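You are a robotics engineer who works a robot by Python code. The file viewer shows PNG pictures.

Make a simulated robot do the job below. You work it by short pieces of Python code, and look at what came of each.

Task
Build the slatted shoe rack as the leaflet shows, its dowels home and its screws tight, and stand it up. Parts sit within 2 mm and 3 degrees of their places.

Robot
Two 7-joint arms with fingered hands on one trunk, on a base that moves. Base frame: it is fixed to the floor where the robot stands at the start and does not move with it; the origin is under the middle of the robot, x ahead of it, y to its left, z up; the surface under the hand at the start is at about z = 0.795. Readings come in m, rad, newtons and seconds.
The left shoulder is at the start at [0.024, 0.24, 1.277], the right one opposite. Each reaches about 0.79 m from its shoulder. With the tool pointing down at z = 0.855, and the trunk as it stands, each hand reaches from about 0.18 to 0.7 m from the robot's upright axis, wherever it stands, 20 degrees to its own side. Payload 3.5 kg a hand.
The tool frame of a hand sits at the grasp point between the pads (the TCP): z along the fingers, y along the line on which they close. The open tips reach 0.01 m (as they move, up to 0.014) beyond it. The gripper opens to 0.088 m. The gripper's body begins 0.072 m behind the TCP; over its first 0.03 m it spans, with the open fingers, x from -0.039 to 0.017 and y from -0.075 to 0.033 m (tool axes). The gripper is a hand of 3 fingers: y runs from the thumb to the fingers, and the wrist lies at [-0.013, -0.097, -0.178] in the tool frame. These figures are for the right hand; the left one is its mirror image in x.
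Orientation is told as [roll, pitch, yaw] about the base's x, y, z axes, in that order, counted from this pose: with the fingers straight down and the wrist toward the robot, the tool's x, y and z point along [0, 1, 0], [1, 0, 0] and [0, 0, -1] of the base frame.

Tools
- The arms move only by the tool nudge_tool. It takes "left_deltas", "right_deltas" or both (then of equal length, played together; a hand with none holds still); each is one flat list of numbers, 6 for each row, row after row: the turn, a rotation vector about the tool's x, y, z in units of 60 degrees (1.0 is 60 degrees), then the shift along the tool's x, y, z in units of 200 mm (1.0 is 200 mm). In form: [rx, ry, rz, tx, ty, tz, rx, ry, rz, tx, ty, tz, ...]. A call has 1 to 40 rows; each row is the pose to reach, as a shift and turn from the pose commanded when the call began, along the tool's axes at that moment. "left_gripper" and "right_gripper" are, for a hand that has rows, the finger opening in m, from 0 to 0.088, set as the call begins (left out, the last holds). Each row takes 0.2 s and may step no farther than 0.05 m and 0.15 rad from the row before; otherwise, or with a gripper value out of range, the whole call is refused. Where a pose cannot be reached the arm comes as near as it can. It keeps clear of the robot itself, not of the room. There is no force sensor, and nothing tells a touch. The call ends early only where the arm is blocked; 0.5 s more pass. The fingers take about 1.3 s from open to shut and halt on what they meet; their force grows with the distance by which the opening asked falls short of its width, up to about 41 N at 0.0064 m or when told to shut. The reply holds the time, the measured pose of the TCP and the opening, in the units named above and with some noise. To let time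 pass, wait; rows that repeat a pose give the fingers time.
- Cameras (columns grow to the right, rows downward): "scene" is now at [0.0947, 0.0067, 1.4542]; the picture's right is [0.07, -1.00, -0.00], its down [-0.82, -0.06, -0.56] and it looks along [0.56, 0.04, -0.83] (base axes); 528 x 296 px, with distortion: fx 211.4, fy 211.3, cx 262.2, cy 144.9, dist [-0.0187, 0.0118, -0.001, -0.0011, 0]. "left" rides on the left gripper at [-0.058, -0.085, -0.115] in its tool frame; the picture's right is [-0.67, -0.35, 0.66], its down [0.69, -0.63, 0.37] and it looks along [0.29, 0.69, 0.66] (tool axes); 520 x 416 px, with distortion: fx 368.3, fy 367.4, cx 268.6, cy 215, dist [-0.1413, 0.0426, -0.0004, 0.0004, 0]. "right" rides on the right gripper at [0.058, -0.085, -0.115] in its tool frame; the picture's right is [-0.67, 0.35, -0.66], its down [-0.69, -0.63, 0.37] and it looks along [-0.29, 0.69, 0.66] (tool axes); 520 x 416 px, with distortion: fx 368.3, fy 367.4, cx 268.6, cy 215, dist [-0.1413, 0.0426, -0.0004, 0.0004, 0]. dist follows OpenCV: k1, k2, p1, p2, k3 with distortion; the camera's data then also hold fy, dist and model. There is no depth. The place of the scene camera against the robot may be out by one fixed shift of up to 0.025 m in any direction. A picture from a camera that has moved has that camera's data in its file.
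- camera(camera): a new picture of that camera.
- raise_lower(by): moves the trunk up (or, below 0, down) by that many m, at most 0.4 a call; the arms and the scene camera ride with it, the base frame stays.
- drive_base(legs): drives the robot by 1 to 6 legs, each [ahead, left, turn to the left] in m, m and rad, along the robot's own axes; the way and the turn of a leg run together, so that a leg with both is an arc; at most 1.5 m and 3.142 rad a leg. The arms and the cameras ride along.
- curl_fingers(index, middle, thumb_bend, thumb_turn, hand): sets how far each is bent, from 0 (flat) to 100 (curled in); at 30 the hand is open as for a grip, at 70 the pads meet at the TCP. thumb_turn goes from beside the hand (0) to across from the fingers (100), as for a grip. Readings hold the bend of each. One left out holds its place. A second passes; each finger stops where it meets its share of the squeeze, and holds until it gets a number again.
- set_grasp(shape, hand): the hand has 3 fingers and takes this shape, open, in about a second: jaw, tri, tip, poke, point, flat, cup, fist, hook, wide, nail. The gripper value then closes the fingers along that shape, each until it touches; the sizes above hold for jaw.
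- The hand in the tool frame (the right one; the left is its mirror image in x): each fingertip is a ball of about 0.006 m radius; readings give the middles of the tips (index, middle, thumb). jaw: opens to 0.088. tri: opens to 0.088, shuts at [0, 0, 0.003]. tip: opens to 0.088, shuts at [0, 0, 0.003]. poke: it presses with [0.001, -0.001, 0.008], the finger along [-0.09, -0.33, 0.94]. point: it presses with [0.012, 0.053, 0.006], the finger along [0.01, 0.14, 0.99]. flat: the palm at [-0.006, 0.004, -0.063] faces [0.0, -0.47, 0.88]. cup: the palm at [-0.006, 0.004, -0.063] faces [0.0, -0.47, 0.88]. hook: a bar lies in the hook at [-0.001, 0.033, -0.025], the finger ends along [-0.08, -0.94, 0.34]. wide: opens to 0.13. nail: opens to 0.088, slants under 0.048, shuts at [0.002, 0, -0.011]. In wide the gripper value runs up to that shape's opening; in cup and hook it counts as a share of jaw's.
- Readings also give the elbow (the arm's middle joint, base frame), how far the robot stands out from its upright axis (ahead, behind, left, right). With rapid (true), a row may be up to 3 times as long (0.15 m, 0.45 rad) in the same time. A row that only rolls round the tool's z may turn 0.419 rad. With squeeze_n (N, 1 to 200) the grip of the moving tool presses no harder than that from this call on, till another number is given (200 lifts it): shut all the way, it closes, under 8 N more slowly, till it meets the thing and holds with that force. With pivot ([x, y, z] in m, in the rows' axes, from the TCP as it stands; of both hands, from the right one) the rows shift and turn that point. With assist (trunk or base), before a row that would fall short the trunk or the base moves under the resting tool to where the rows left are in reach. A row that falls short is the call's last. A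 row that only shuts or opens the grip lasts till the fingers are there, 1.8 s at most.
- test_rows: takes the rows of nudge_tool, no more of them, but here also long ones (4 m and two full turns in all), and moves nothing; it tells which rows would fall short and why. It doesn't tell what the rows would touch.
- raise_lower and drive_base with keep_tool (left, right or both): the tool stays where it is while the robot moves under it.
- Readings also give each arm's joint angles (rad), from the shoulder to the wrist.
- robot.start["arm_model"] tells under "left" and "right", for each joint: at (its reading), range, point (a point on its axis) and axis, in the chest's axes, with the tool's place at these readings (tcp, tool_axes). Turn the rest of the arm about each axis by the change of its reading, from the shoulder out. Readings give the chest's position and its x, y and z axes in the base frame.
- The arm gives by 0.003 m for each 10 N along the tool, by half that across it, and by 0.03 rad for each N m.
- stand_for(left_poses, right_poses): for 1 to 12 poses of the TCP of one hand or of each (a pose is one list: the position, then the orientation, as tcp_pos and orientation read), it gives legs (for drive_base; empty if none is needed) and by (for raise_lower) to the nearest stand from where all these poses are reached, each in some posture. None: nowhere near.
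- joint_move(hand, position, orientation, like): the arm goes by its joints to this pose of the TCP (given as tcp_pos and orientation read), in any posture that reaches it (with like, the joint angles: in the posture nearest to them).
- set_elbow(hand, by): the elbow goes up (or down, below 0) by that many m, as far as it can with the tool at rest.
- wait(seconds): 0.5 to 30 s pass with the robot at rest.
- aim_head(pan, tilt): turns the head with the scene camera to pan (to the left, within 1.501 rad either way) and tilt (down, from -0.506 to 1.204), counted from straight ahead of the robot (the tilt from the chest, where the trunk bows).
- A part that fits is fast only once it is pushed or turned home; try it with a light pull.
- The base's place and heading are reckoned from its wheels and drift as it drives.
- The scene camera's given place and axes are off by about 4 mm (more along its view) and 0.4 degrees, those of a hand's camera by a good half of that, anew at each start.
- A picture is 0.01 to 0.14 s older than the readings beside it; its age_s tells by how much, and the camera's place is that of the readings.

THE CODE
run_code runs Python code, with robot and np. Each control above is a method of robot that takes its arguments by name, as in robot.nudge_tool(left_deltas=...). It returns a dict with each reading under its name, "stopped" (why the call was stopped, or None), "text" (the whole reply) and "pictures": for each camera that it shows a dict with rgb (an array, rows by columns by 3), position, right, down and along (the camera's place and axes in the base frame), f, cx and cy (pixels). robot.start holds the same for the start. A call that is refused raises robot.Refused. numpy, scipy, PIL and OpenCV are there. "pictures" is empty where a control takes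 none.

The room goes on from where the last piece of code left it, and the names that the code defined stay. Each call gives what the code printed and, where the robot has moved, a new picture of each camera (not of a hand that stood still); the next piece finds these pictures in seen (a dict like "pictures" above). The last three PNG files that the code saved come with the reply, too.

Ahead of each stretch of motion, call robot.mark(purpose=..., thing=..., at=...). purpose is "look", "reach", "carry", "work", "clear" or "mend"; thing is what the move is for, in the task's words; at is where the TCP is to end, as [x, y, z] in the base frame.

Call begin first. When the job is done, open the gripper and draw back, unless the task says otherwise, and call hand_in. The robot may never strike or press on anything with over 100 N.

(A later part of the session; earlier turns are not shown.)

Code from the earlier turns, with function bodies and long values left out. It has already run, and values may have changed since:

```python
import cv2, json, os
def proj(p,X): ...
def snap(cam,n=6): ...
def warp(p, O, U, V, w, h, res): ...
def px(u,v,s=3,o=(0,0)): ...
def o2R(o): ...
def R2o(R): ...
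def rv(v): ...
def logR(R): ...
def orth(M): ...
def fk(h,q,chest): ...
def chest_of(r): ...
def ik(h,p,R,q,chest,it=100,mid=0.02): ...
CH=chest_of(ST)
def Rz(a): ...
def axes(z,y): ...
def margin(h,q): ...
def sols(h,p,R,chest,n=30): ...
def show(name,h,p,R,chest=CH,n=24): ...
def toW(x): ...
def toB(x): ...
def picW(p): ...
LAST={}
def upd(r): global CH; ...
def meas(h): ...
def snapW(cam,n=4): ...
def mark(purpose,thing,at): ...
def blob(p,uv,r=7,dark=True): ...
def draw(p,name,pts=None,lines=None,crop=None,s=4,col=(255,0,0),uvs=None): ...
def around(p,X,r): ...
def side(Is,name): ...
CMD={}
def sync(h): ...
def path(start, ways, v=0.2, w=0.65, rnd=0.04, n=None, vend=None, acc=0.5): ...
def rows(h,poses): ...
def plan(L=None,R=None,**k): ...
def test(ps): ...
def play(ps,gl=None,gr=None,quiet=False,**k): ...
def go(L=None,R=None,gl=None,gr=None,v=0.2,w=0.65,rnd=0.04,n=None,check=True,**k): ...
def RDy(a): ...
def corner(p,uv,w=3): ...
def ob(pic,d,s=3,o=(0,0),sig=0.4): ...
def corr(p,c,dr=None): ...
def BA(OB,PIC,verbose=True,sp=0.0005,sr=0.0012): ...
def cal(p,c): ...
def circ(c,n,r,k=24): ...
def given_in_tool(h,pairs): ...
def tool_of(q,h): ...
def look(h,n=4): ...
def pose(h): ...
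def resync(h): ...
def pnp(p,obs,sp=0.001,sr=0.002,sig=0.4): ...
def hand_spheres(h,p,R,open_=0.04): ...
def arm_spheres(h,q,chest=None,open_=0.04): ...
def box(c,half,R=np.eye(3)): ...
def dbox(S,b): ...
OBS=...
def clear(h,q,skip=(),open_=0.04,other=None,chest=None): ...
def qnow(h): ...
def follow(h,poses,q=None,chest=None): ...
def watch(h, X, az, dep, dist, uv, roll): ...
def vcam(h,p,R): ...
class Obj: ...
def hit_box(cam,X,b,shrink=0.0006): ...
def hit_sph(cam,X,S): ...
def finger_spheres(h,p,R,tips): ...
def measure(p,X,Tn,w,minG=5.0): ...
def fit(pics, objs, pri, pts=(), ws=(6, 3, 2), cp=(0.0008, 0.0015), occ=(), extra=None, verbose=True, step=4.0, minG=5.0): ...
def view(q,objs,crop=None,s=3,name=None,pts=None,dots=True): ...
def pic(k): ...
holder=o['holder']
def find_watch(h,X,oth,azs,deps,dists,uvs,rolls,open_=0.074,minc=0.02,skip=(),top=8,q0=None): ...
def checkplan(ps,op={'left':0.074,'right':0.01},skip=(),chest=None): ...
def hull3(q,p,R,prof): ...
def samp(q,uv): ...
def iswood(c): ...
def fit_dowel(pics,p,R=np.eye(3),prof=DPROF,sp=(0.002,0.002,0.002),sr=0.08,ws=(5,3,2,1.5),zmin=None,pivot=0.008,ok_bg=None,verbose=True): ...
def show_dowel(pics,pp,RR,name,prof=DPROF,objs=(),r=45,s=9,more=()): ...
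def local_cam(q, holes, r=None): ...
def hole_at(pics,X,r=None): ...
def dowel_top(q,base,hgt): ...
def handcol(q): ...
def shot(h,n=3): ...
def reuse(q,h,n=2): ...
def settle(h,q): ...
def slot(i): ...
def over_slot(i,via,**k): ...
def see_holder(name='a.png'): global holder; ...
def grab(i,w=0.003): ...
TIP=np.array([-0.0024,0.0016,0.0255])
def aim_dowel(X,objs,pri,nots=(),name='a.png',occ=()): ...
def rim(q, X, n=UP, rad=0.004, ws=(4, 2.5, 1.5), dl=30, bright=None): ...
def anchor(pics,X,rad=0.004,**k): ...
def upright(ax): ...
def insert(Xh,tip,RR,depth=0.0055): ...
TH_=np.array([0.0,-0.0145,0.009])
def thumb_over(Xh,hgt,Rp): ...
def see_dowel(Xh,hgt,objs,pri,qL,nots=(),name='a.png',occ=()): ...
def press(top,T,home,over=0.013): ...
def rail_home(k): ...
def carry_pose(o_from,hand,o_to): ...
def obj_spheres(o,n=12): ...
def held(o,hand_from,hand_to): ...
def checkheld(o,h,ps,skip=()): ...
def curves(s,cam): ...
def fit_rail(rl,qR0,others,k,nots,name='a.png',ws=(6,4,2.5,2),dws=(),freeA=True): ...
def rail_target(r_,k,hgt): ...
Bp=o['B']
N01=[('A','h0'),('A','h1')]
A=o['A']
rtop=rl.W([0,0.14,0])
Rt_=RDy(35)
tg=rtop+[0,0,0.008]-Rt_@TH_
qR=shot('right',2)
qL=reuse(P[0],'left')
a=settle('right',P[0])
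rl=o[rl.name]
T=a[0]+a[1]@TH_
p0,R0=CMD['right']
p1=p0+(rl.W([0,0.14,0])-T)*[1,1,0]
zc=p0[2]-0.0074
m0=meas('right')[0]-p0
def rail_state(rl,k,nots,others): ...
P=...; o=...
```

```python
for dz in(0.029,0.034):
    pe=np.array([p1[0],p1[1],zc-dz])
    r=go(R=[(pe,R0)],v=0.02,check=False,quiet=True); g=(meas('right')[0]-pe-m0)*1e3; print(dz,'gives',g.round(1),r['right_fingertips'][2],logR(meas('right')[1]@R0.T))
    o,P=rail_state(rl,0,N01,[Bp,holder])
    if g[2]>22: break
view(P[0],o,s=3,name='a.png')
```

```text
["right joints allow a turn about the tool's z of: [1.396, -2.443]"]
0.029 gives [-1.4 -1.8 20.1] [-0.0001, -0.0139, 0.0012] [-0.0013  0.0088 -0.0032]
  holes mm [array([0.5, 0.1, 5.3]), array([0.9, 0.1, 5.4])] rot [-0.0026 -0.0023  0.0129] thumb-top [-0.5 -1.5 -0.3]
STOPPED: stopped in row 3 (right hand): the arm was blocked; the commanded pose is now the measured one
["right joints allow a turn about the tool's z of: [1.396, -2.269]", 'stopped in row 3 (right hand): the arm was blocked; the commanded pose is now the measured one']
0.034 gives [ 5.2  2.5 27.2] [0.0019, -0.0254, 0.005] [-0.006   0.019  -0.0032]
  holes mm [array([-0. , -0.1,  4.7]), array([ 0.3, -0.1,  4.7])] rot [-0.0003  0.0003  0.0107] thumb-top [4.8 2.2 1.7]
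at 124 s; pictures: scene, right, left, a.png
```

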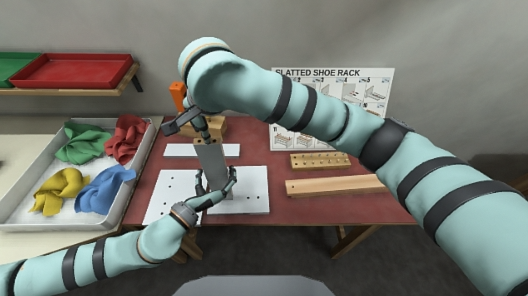

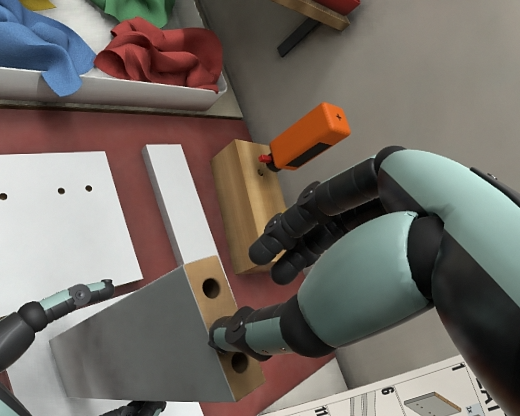

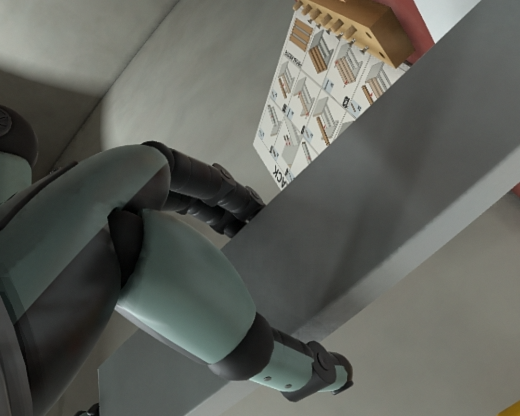

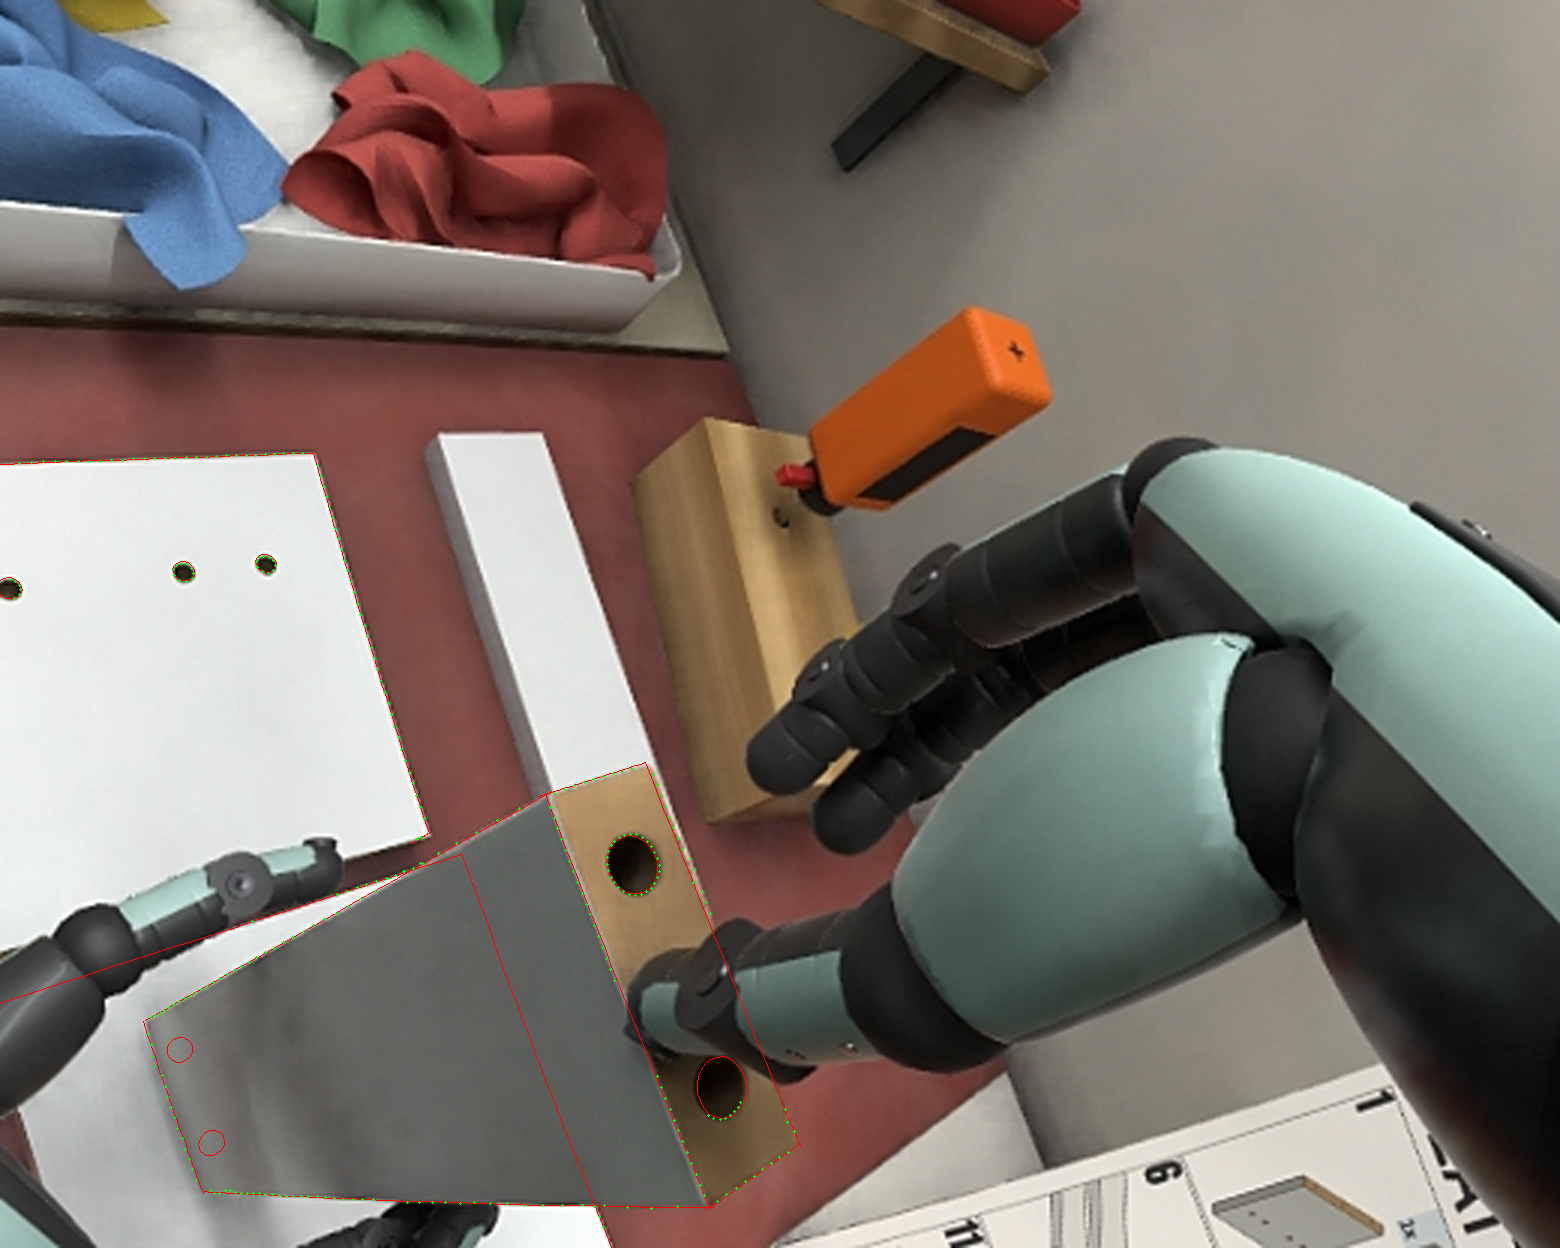

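```python
rl=o[rl.name]; a=tool_of(P[0],'right'); CMD['right']=a; rtop=rl.W([0,0.14,0])
pc=rtop-Rt_@TH_
mark('mend','rail',pc)
r=go(R=[(a[0]+[0,0,0.008],a[1]),(pc+[0,0,0.004],Rt_)],v=0.05,rnd=0.003,check=False); print(r['right_fingertips'])
qR=shot('right',2); qR['not']=set(N01)
o,P=fit([qR],[A,Bp,rl],{rl.name:[.001,.001,.002,.004,.004,.004,0,0,0]},ws=(8,5,3,2),cp=(0.0015,0.002),minG=3); a=settle('right',P[0]); rl=o[rl.name]
T=a[0]+a[1]@TH_; print((T-rl.W([0,0.14,0]))*1e3,[((rl.hole(j)-A.hole(j))*1e3).round(1) for j in(0,1)])
p0,R0=CMD['right']; pc=p0+rl.W([0,0.14,0])-T; m0=meas('right')[0]-p0; ev=A.R[:,1]
mark('work','rail',pc-[0,0,0.005])
pe=pc-[0,0,0.018]
r=play({'right':path(CMD['right'],[(pc,R0),(pe,R0)],v=0.035,acc=0.3,rnd=0.002)},quiet=True); print('gives',((meas('right')[0]-pe-m0)*1e3).round(1),r['right_fingertips'][2])
o,P=rail_state(rl,0,N01,[Bp,holder])
for s in(1,-1):
    pe2=pe+ev*0.004*s
    r=play({'right':path(CMD['right'],[(pe2,R0)],n=3)},quiet=True); print('gives',((meas('right')[0]-pe2-m0)*1e3).round(1),r['right_fingertips'][2])
    o,P=rail_state(rl,0,N01,[Bp,holder])
    if r['stopped']: break
view(P[0],o,s=3,name='a.png')
```

```text
right n 4 at [0.4915 0.3832 1.1071] err mm [-1.1  1.3 -2.9] rot [ 0.004 -0.012 -0.003] grip 0.0191 q [ 1.19  0.22 -0.9   1.81  1.31 -1.96  1.51]
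["right joints allow a turn about the tool's z of: [1.222, -2.443]"]
[[0.0059, 0.0167, 0.0044], [-0.0091, 0.0155, 0.0033], [-0.0003, -0.0149, 0.0016]]
n 310 rms px 0.26
  rail0 p [0.4803 0.3737 0.9574] z-axis [-0.9989 -0.0461 -0.0001] x-axis [ 0.0461 -0.9989  0.0018] dim [ 57.8 279.9  17.9] | d [-0.4  0.1  0.4 -1.5 -0.5  2.3] sd [0.4 0.3 0.6 1.4 1.7 2.4 0.  0.  0. ]
  cam right [ 0.4  0.3  0.8 -0.5 -0.1  0.8]
right true-cmd mm [-3.  -1.5 -2.2] mrad [  4.1 -10.8  -3.9]
[-2.473  -1.7279  1.2288] [array([-0.4, -0.2,  5.1]), array([ 0. , -0.2,  5.1])]
["right joints allow a turn about the tool's z of: [0.873, -2.443]"]
gives [-4.  -0.9 19. ] [-0.0005, -0.0134, 0.0023]
  holes mm [array([-0. , -0.1,  4.7]), array([ 0.4, -0.1,  4.8])] rot [-0.0035  0.0041  0.0139] thumb-top [-5.1 -2.1  0.6]
["right joints allow a turn about the tool's z of: [1.222, -2.443]"]
gives [-3.2 -1.  19.3] [-0.0014, -0.018, 0.003]
  holes mm [array([-0.1, -0.1,  4.6]), array([ 0.4, -0.1,  4.7])] rot [-0.0034 -0.0005  0.0137] thumb-top [-2.1  1.9  1.2]
["right joints allow a turn about the tool's z of: [1.222, -2.443]"]
gives [-3.3 -1.6 17.8] [0.0038, -0.0127, 0.0026]
  holes mm [array([0.3, 0.1, 3.7]), array([0.7, 0.1, 3.8])] rot [-0.0029  0.0005  0.0147] thumb-top [-2.1 -6.8  0.4]
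at 129 s; pictures: scene, right, left, a.png
```

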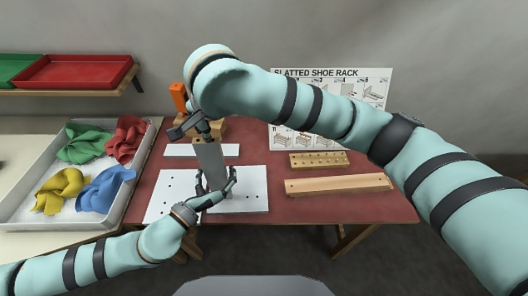

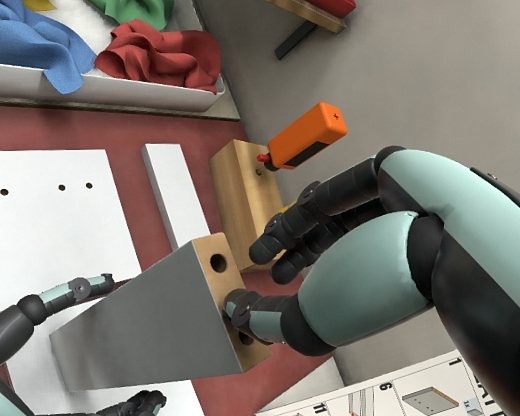

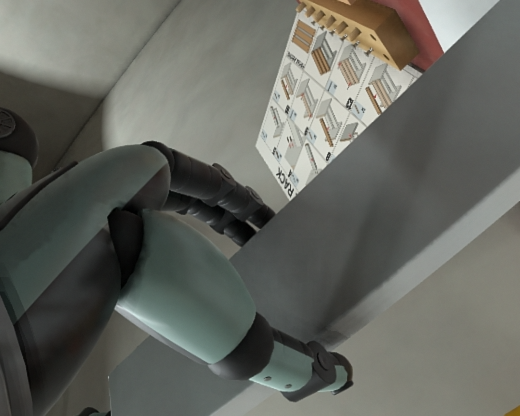

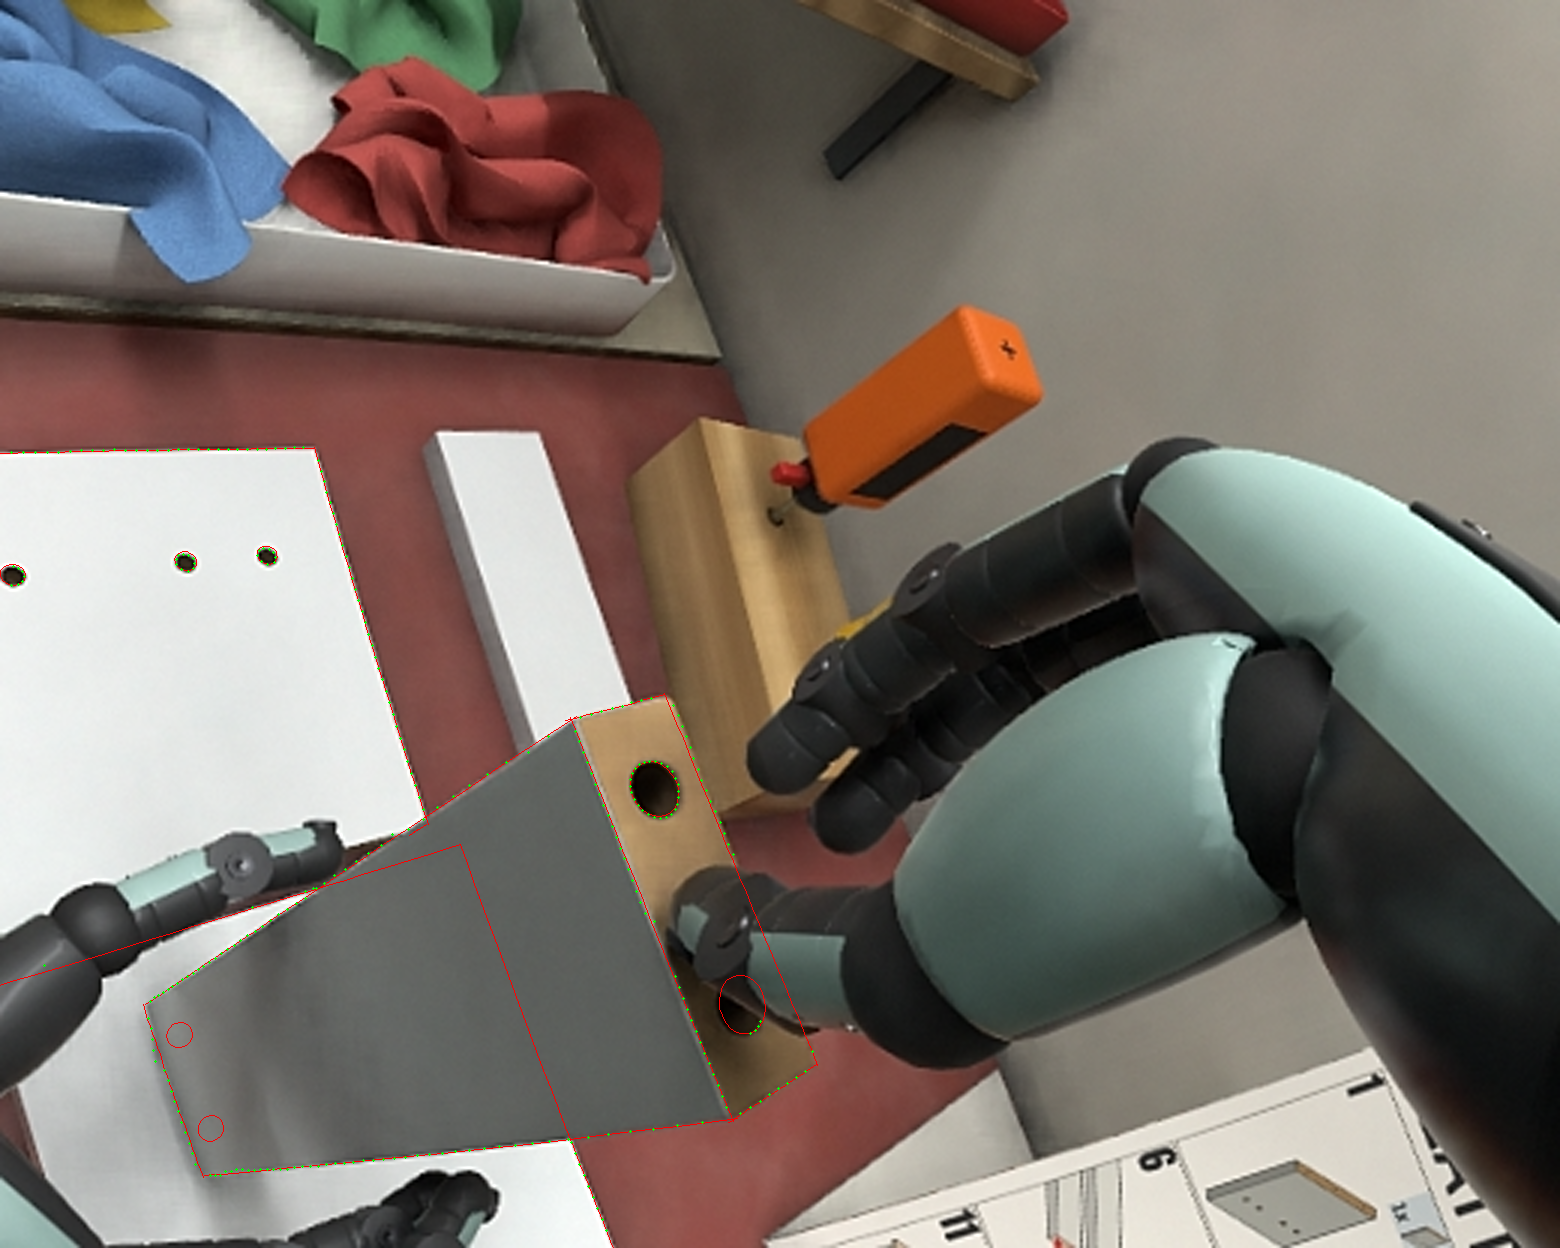

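```python
pe=pe+np.array([0.001,0,0.0005])
pL,RL=CMD['left']
r=play({'right':path(CMD['right'],[(pe,R0)],n=2),'left':[(pL,RL)]*2},gl=0.0,quiet=True)
r=play({'left':[(pL,RL)]},gl=0.0,squeeze_n=41,quiet=True); print(r['left_fingertips'],r['left_grip_width'])
mL=meas('left')[0]-pL
def both(dl,dr):
    r=play({'left':path(CMD['left'],[(pL-[0,0,dl],RL)],n=4),'right':path(CMD['right'],[(pe-[0,0,dr],R0)],n=4)},quiet=True)
    print('L gives',((meas('left')[0]-CMD['left'][0]-mL)*1e3).round(1),r['left_fingertips'],'R gives',((meas('right')[0]-CMD['right'][0]-m0)*1e3).round(1),r['right_fingertips'][2])
    return rail_state(rl,0,N01,[Bp,holder])
o,P=both(0.007,0.001)
o,P=both(0.012,0.002)
view(P[0],o,s=3,name='a.png')
```

```text
["left joints allow a turn about the tool's z of: [4.712, -1.92]", "right joints allow a turn about the tool's z of: [1.222, -2.443]"]
["left joints allow a turn about the tool's z of: [4.712, -1.92]"]
[[-0.0076, 0.0303, 0.0024], [0.0091, 0.032, 0.0029], [-0.0005, -0.0312, 0.0037]] 0.0399
["left joints allow a turn about the tool's z of: [4.712, -1.92]", "right joints allow a turn about the tool's z of: [1.222, -2.443]"]
L gives [ 0.1 -1.4  5.1] [[-0.0076, 0.0303, 0.0024], [0.0095, 0.0318, 0.0033], [0.0014, -0.0326, 0.0031]] R gives [-4.  -0.6 18.5] [-0.0002, -0.0166, 0.0016]
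  holes mm [array([0. , 0.2, 3.6]), array([0.5, 0.2, 3.6])] rot [-0.0005 -0.0011  0.0136] thumb-top [-1.9 -0.7  0.3]
["left joints allow a turn about the tool's z of: [4.887, -1.92]", "right joints allow a turn about the tool's z of: [1.047, -2.443]"]
L gives [ 0.4 -0.2  5.8] [[-0.0051, 0.0313, 0.0029], [0.0091, 0.0323, 0.0029], [0.0036, -0.033, 0.002]] R gives [-4.3 -2.9 18.9] [0.0009, -0.0158, 0.0034]
  holes mm [array([0.2, 0.2, 2.1]), array([0.6, 0.2, 2.2])] rot [-0.0004 -0.0005  0.0132] thumb-top [-2.  -1.9  1.4]
at 133 s; pictures: scene, right, left, a.png
```

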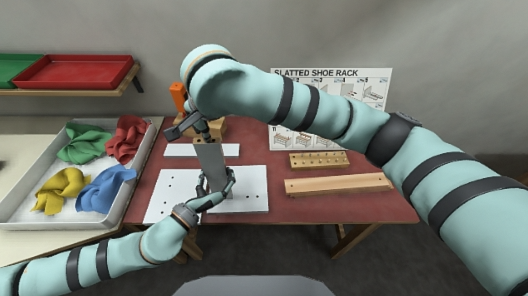

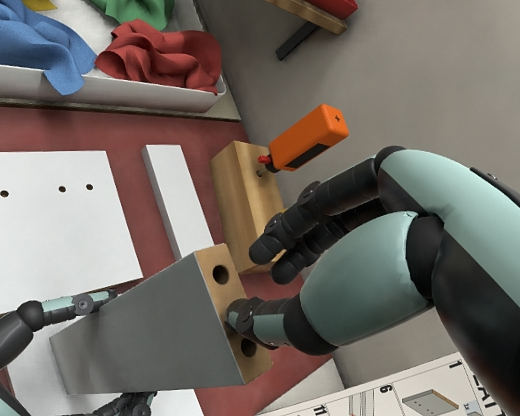

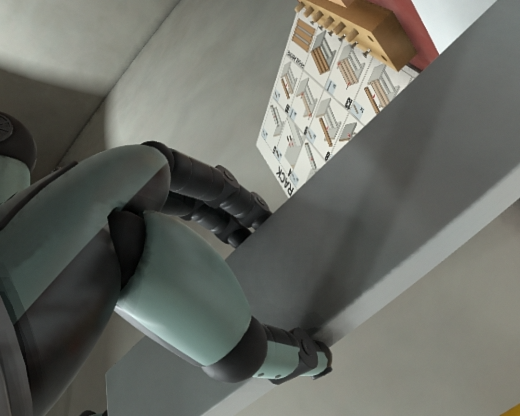

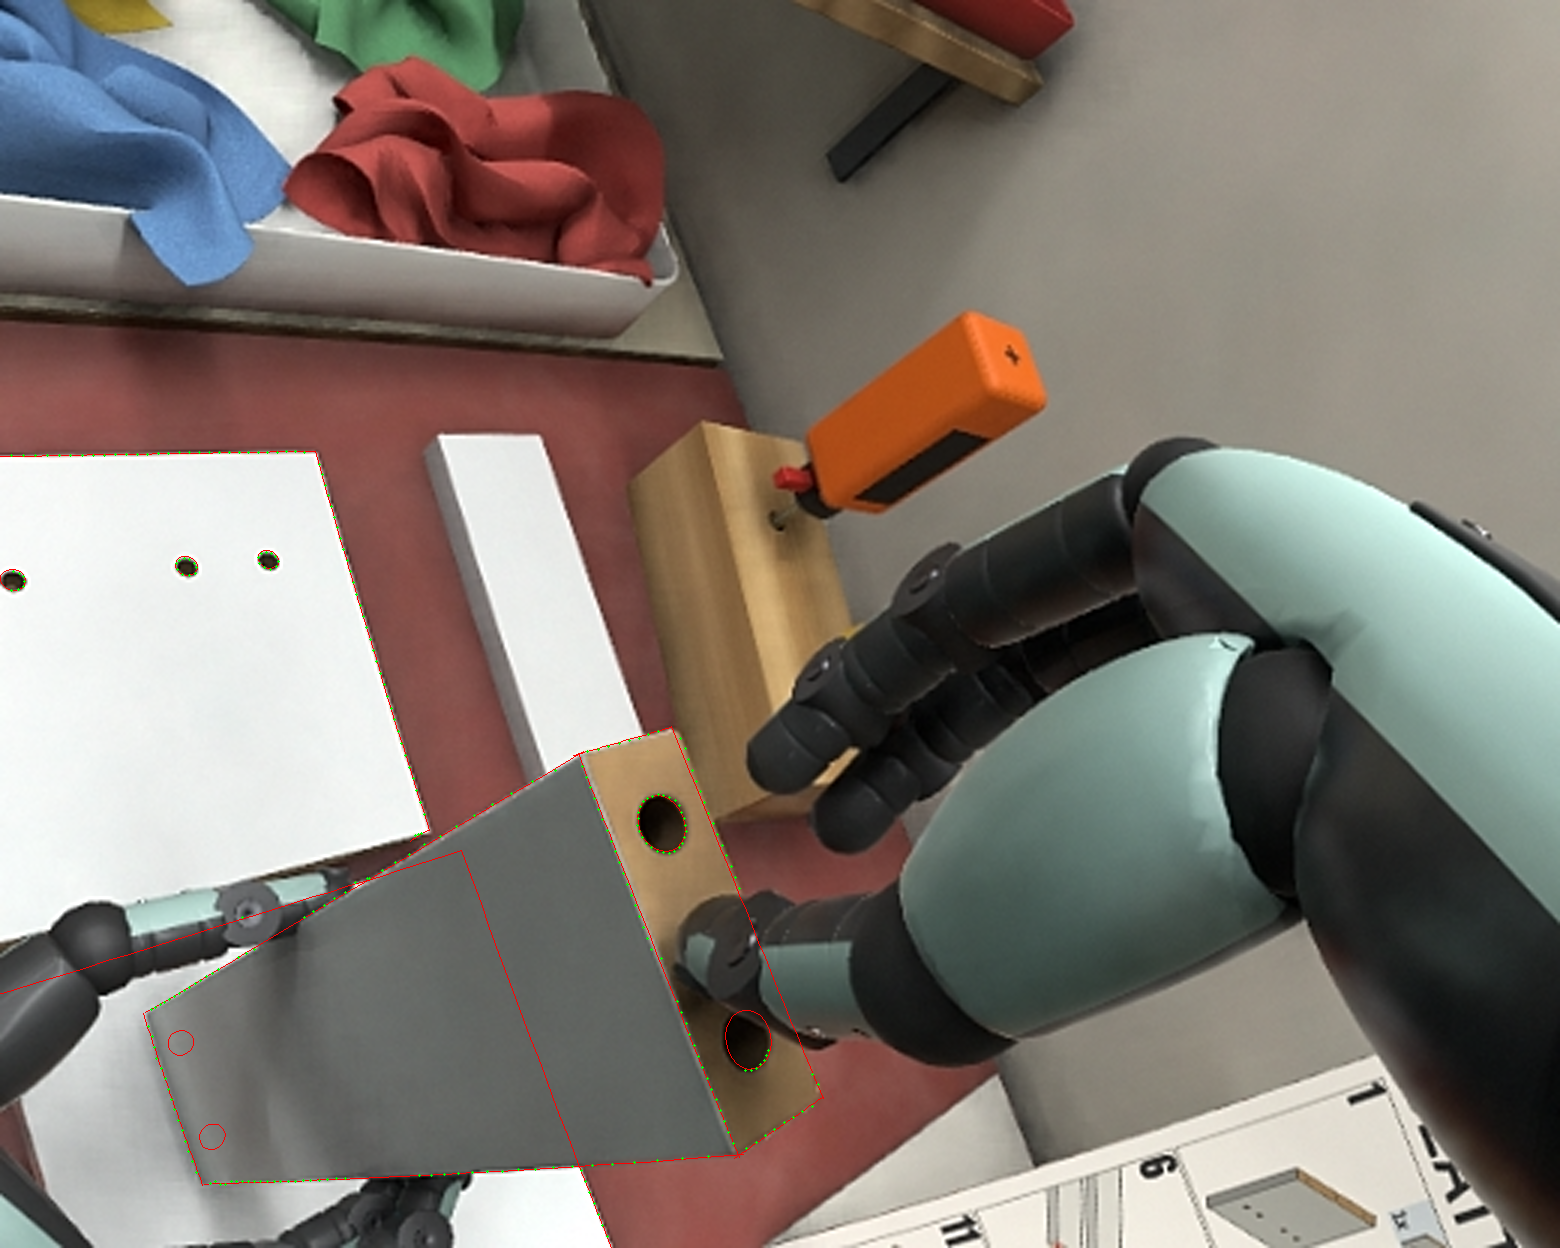

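```python
import inspect
mark('work','first rail',pe+[0,0,0.017])
o,P=both(0.016,0.003)
view(P[0],o,s=2,name='a.png')
```

```text
["left joints allow a turn about the tool's z of: [4.887, -1.92]", "right joints allow a turn about the tool's z of: [1.047, -2.443]"]
L gives [ 0.1 -1.   6.5] [[-0.0041, 0.0309, 0.0027], [0.0091, 0.0323, 0.0029], [0.0067, -0.0315, 0.0017]] R gives [-4.3 -0.3 18.5] [-0.0002, -0.0165, 0.0021]
  holes mm [array([-0. ,  0.1,  1.9]), array([0.4, 0.2, 1.8])] rot [ 0.0006 -0.0021  0.0138] thumb-top [-2.2 -0.8  0.5]
at 134 s; pictures: scene, right, a.png
```

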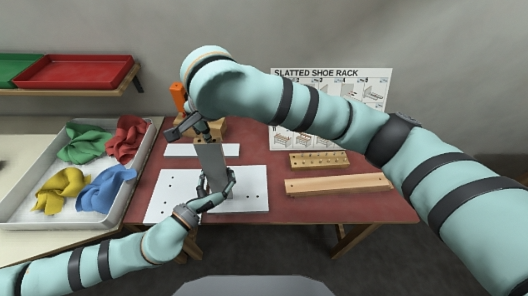

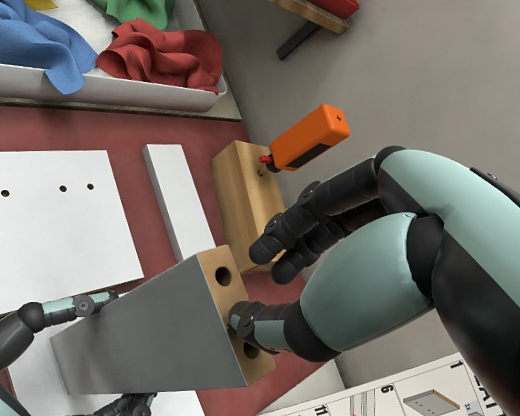

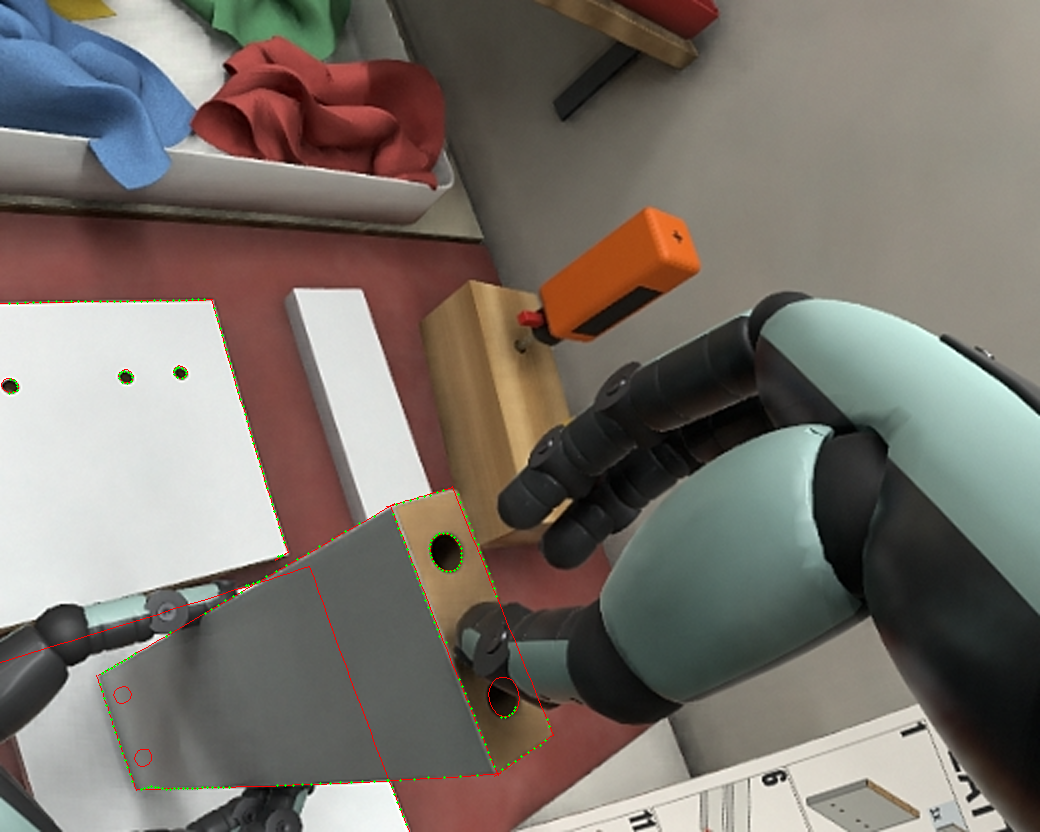

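```python
qL=shot('left',3); view(qL,o,s=2,name='a.png',dots=False); print(LAST['text'][:1500])
```

```text
clock: 133.9
left_tcp_pos: [0.5327, 0.2954, 0.9637]
left_orientation: [1.562, -0.029, -1.705]
left_grip_width: 0.0359
left_shape: jaw
left_bend: [47.0, 47.0, 60.0, 100.0]
left_fingertips: [[-0.0041, 0.0309, 0.0027], [0.0091, 0.0323, 0.0029], [0.0067, -0.0315, 0.0017]]
left_joint angles: [0.276, 0.841, -1.141, 2.018, -1.197, -0.709, 0.649]
left_elbow: [0.2996, 0.6765, 1.0662]
right_tcp_pos: [0.5456, 0.3017, 1.1039]
right_orientation: [-0.004, -0.001, 0.454]
right_grip_width: 0.0216
right_shape: jaw
right_bend: [61.0, 61.0, 59.0, 100.0]
right_fingertips: [[0.0059, 0.0167, 0.0044], [-0.0091, 0.0155, 0.0033], [-0.0002, -0.0165, 0.0021]]
right_joint angles: [1.229, 0.244, -0.948, 1.773, 1.323, -1.883, 1.491]
right_elbow: [0.4053, -0.0138, 1.1868]
left joints allow a turn about the tool's z of: [4.887, -1.92]
right joints allow a turn about the tool's z of: [1.047, -2.443]
trunk travel left (down, up): [-0.351, 0.104]
robot x, y, heading: [0.1237, 0.255, -0.165]
stands out: [0.458, 0.248, 0.511, 0.308]
chest position: [0.0975, 0.2589, 1.276]
chest axes: [[0.9863, -0.1626, -0.0263], [0.1627, 0.9867, 0.0006], [0.0259, -0.0049, 0.9997]]
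head pan, tilt: [-0.002, 0.852]
at 134 s; pictures: a.png
```

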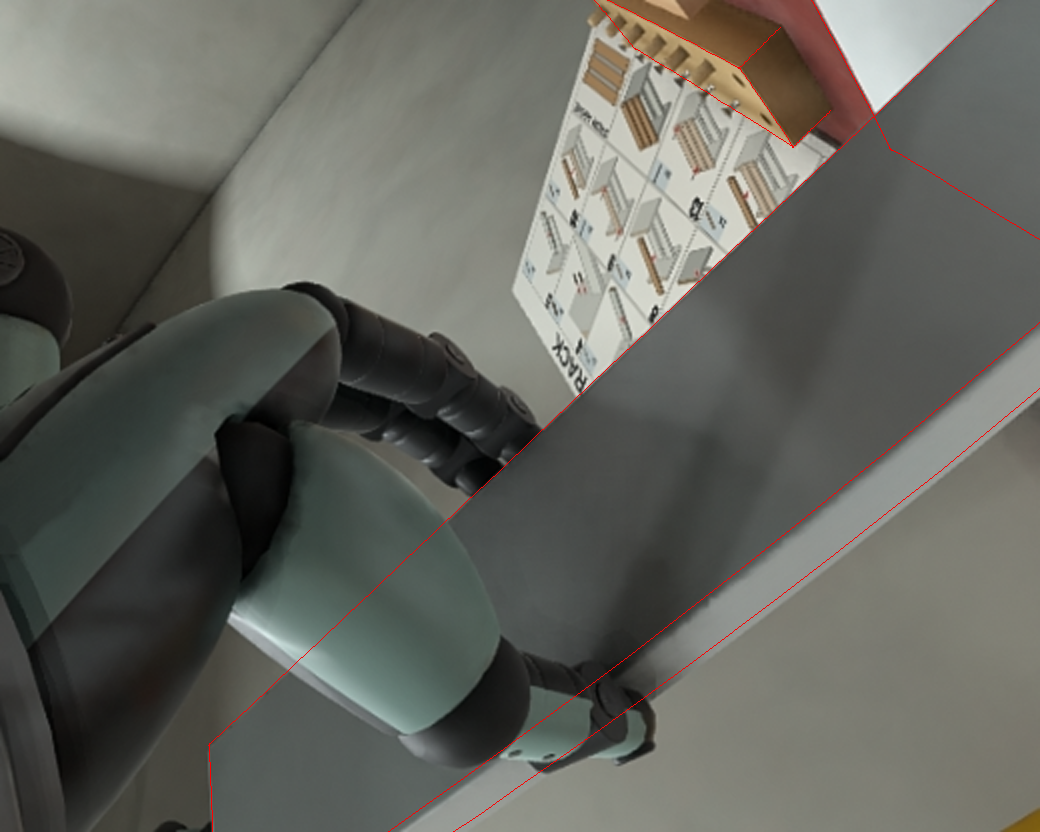

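```python
o_prev,P_prev=o,P
r=play({'left':path(CMD['left'],[(pL-[0,0,0.019],RL)],n=9),'right':path(CMD['right'],[(pe-[0,0,0.0038],R0)],n=9)},quiet=True)
print('L gives',((meas('left')[0]-CMD['left'][0]-mL)*1e3).round(1),r['left_fingertips'],'R gives',((meas('right')[0]-CMD['right'][0]-m0)*1e3).round(1),r['right_fingertips'][2])
o,P=rail_state(rl,0,N01,[Bp,holder])
print(tool_of(P[0],'right')[0]-tool_of(P_prev[0],'right')[0])
print(mL,m0)
```

```text
["left joints allow a turn about the tool's z of: [4.887, -1.92]", "right joints allow a turn about the tool's z of: [1.047, -2.443]"]
L gives [-0.7 -0.5  8. ] [[-0.0041, 0.0309, 0.0027], [0.0091, 0.0323, 0.0029], [0.0086, -0.0318, 0.0014]] R gives [-4.8 -0.8 19. ] [0.0004, -0.0161, 0.0036]
  holes mm [array([0.1, 0.3, 1.2]), array([0.5, 0.4, 1.2])] rot [ 0.     -0.0021  0.013 ] thumb-top [-2.1 -1.7  1.1]
[ 0.0002 -0.0005 -0.0001]
[-0.0008  0.0038  0.0025] [ 0.0019  0.0028 -0.0007]
at 136 s; pictures: scene
```

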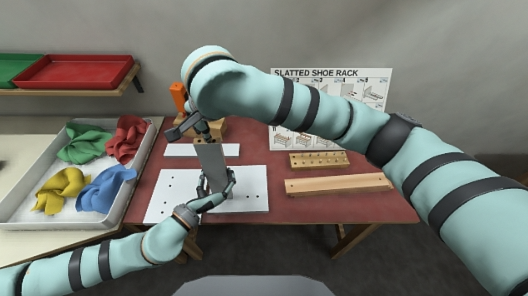

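```python
o_prev,P_prev=o,P
r=play({'left':path(CMD['left'],[(pL-[0,0,0.022],RL)],n=6),'right':path(CMD['right'],[(pe-[0,0,0.0042],R0)],n=6)},quiet=True)
print('L gives',((meas('left')[0]-CMD['left'][0]-mL)*1e3).round(1),r['left_fingertips'],'R gives',((meas('right')[0]-CMD['right'][0]-m0)*1e3).round(1),r['right_fingertips'][2])
o,P=rail_state(rl,0,N01,[Bp,holder])
print(tool_of(P[0],'right')[0]-tool_of(P_prev[0],'right')[0])
def zoomdiff(qa,qb,box):
    # scale and shift between two pictures of the far scene
    a=cv2.cvtColor(qa['rgb'],cv2.COLOR_RGB2GRAY).astype(np.float32); b=cv2.cvtColor(qb['rgb'],cv2.COLOR_RGB2GRAY).astype(np.float32)
    m=np.zeros(a.shape,np.uint8); m[box[1]:box[3],box[0]:box[2]]=255
    c,Wm=cv2.findTransformECC(a,b,np.eye(2,3,dtype=np.float32),cv2.MOTION_AFFINE,(3,200,1e-7),m,3); return c,Wm
print(zoomdiff(P_prev[0],P[0],(0,0,230,250)))
print(zoomdiff(P_prev[0],P[0],(150,240,235,390)))
```

```text
["left joints allow a turn about the tool's z of: [4.887, -1.745]", "right joints allow a turn about the tool's z of: [1.047, -2.443]"]
L gives [ 1.2 -1.4  8.8] [[-0.0041, 0.0309, 0.0027], [0.0091, 0.0323, 0.0029], [0.0106, -0.0317, 0.0025]] R gives [-4.1 -1.3 19.8] [-0.0005, -0.0159, 0.003]
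  holes mm [array([-0.1,  0. ,  1.2]), array([0.4, 0.1, 1.2])] rot [ 0.0003 -0.0017  0.0133] thumb-top [-2.3 -1.3  0.8]
[-0.0003  0.     -0.0004]
(0.9994906050827786, array([[ 1.0009,  0.0004,  0.1118],
       [ 0.001 ,  1.0021, -0.7148]], dtype=float32))
(0.9978213283490804, array([[ 1.0072,  0.0025, -1.2328],
       [-0.0029,  0.9971,  1.9287]], dtype=float32))
at 137 s; pictures: scene, left
```

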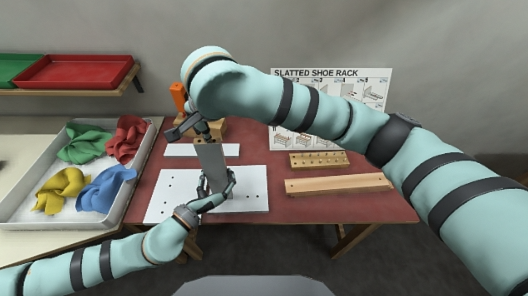

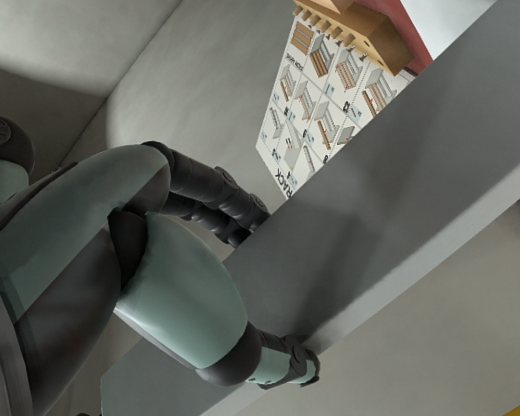

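```python
print(OBS['rail0'],CMD, meas('left'),meas('right'))
rl=o['rail0']; print(rl, rail_home(0))
qr0=qnow('right'); oth=[]
for j in (2,3):
  for yaw in (10,):
    for dz in (0,0.06):
        Rh_=RDy(yaw); p_=A.hole(j)-Rh_@TIP+[0,0,dz]; q_,e=ik('right',p_,Rh_,np.array([0.9,0.3,-0.9,1.8,1.0,-1.4,1.0]),CH,80); print(j,yaw,q_.round(2),round(e,4),clear('right',q_,open_=0.016,skip=('A','table')))
        oth.append(arm_spheres('right',q_,open_=0.016))
Xw=(A.hole(2)+A.hole(1))/2
res=find_watch('left',Xw,oth,[-35,-45,-55,-65],[8,14,20],[0.2,0.24,0.28],[(450,110),(470,60),(400,60)],[-50,-25,0,25,50],top=14)
```

```text
(array([0.4807, 0.3733, 0.9665]), array([0.0289, 0.1399, 0.009 ]), array([[ 0.0413, -0.0008, -0.9991],
       [-0.9991, -0.0028, -0.0413],
       [-0.0027,  1.    , -0.0009]])) {'left': (array([0.4797, 0.3735, 0.9487]), array([[ 0.0204,  0.022 ,  0.9995],
       [ 0.0162, -0.9996,  0.0217],
       [ 0.9997,  0.0157, -0.0207]])), 'right': (array([0.4931, 0.3821, 1.0848]), array([[-0.5736,  0.8192,  0.    ],
       [ 0.8192,  0.5736,  0.    ],
       [ 0.    ,  0.    , -1.    ]]))} (array([0.4801, 0.3759, 0.96  ]), array([[ 0.008 ,  0.0245,  0.9997],
       [ 0.0312, -0.9992,  0.0242],
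       [ 0.9995,  0.031 , -0.0088]])) (array([0.4908, 0.3836, 1.104 ]), array([[-0.5759,  0.8175,  0.0048],
       [ 0.8175,  0.5759, -0.0015],
       [-0.004 ,  0.003 , -1.    ]]))
rail0 p [0.4804 0.3736 0.9535] z-axis [-0.9989 -0.0464 -0.0017] x-axis [ 0.0464 -0.9989 -0.0002] dim [ 57.8 279.9  17.9] rail0 p [0.4805 0.3736 0.9518] z-axis [-0.9995 -0.0331  0.    ] x-axis [ 0.0331 -0.9995  0.    ] dim [ 58. 280.  18.]
2 10 [ 0.55  0.2  -1.05  1.57  0.44 -1.54  1.52] 0.0 (0.027, 'rail0')
2 10 [ 0.62  0.23 -1.01  1.74  0.62 -1.76  1.59] 0.0 (0.027, 'rail0')
3 10 [ 0.52  0.29 -1.03  1.65  0.46 -1.52  1.49] 0.0 (0.059, 'rail0')
3 10 [ 0.59  0.32 -0.99  1.81  0.64 -1.74  1.56] 0.0 (0.059, 'rail0')
(-45, 14, 0.28, (400, 60), 50) [0.4409 0.493  0.8811] [ 0.77  0.06 -0.63] [ 0.01  1.04 -0.93  2.   -1.16 -0.56  1.47] (0.042, 'B')
(-35, 14, 0.28, (400, 60), 50) [0.4128 0.4834 0.8811] [ 0.75  0.19 -0.63] [-0.12  0.93 -0.9   2.08 -0.97 -0.77  1.27] (0.043, 'B')
(-35, 14, 0.28, (450, 110), 50) [0.4116 0.4704 0.8938] [ 0.81  0.04 -0.59] [-0.09  0.97 -0.95  2.05 -1.28 -0.74  1.65] (0.046, 'rail0')
(-35, 20, 0.28, (450, 110), 50) [0.4192 0.4651 0.9079] [ 0.75  0.08 -0.65] [-0.07  0.98 -0.89  2.15 -0.92 -0.68  1.27] (0.035, 'rail0')
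(-35, 14, 0.24, (470, 60), 50) [0.444  0.4703 0.8803] [ 0.78  0.12 -0.61] [-0.07  0.83 -0.89  1.96 -1.15 -0.77  1.58] (0.028, 'rail0')
(-35, 20, 0.28, (400, 60), 50) [0.4193 0.4788 0.8959] [ 0.69  0.23 -0.68] [-0.08  0.93 -0.86  2.18 -0.61 -0.81  0.95] (0.039, 'rail0')
(-45, 20, 0.28, (400, 60), 50) [0.4465 0.4874 0.8959] [ 0.72  0.11 -0.68] [ 0.06  1.07 -0.91  2.1  -0.7  -0.57  1.05] (0.033, 'rail0')
(-35, 14, 0.28, (470, 60), 50) [0.4122 0.4926 0.89  ] [ 0.78  0.12 -0.61] [-0.15  0.93 -0.88  2.05 -1.2  -0.81  1.67] (0.045, 'B')
(-55, 20, 0.28, (400, 60), 50) [0.4748 0.4911 0.8959] [ 0.73 -0.02 -0.68] [ 0.16  1.11 -0.91  1.97 -0.96 -0.27  1.21] (0.033, 'rail0')
(-45, 20, 0.28, (470, 60), 50) [0.4482 0.4959 0.9055] [ 0.74  0.03 -0.67] [-0.02  1.06 -0.85  2.06 -1.03 -0.55  1.49] (0.048, 'rail0')
(-35, 20, 0.28, (470, 60), 50) [0.4195 0.4874 0.9055] [ 0.73  0.15 -0.67] [-0.14  0.94 -0.83  2.16 -0.87 -0.78  1.31] (0.051, 'rail0')
(-35, 8, 0.28, (400, 60), 50) [0.4076 0.487  0.8654] [ 0.8   0.15 -0.58] [-0.12  0.91 -0.95  1.96 -1.28 -0.83  1.61] (0.025, 'B')
(-45, 20, 0.28, (450, 110), 50) [0.444  0.4739 0.9079] [ 0.76 -0.06 -0.65] [ 0.03  1.08 -0.89  2.06 -1.17 -0.44  1.51] (0.03, 'rail0')
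(-45, 14, 0.28, (470, 60), 50) [0.4419 0.5022 0.89  ] [ 0.79 -0.02 -0.61] [-0.01  1.05 -0.94  1.96 -1.4  -0.67  1.93] (0.044, 'B')
at 137 s; pictures: none, as the robot has not moved
```

```python
res=find_watch('left',Xw,oth,[-38,-45,-52],[12,16],[0.22,0.235,0.25],[(440,70),(400,60),(420,90)],[35,50,65],top=0,minc=0.022)
for r_ in res[:14]:
    c=vcam('left',r_[2],r_[3]); S=finger_spheres('left',r_[2],r_[3],[[-0.005,0.04,0.002],[0.009,0.04,0.003],[0,-0.04,0.001]])
    X=np.array([A.hole(0),A.hole(2),A.hole(3),A.hole(3)+[0,0,0.04],A.hole(0)+[0,0.015,0]])
    print(r_[1],r_[2],r_[5],r_[4].round(2),proj(c,X).round(0).tolist(),hit_sph(c['position'],X,S).astype(int))
```

```text
(-38, 12, 0.25, (400, 60), 50) [0.4424 0.4701 0.8697] (0.023, 'rail0') [-0.02  0.88 -0.93  1.96 -1.06 -0.69  1.36] [[402.0, 151.0], [399.0, 23.0], [397.0, -13.0], [338.0, -16.0], [402.0, 176.0]] [0 0 0 0 0]
(-38, 12, 0.25, (440, 70), 50) [0.442  0.4712 0.8765] (0.029, 'rail0') [-0.03  0.9  -0.93  1.94 -1.24 -0.72  1.63] [[433.0, 162.0], [442.0, 32.0], [444.0, -5.0], [384.0, -12.0], [431.0, 188.0]] [0 0 0 0 0]
(-45, 12, 0.25, (440, 70), 50) [0.4598 0.475  0.8765] (0.026, 'rail0') [ 0.07  0.97 -0.98  1.88 -1.41 -0.62  1.83] [[438.0, 156.0], [440.0, 36.0], [440.0, 5.0], [382.0, -3.0], [437.0, 181.0]] [0 0 0 0 0]
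(-52, 12, 0.25, (440, 70), 50) [0.4779 0.4766 0.8765] (0.027, 'rail0') [ 0.2   1.02 -1.07  1.8  -1.63 -0.58  2.11] [[443.0, 147.0], [438.0, 41.0], [437.0, 15.0], [380.0, 7.0], [443.0, 171.0]] [0 0 0 0 0]
at 137 s; pictures: none, as the robot has not moved
```

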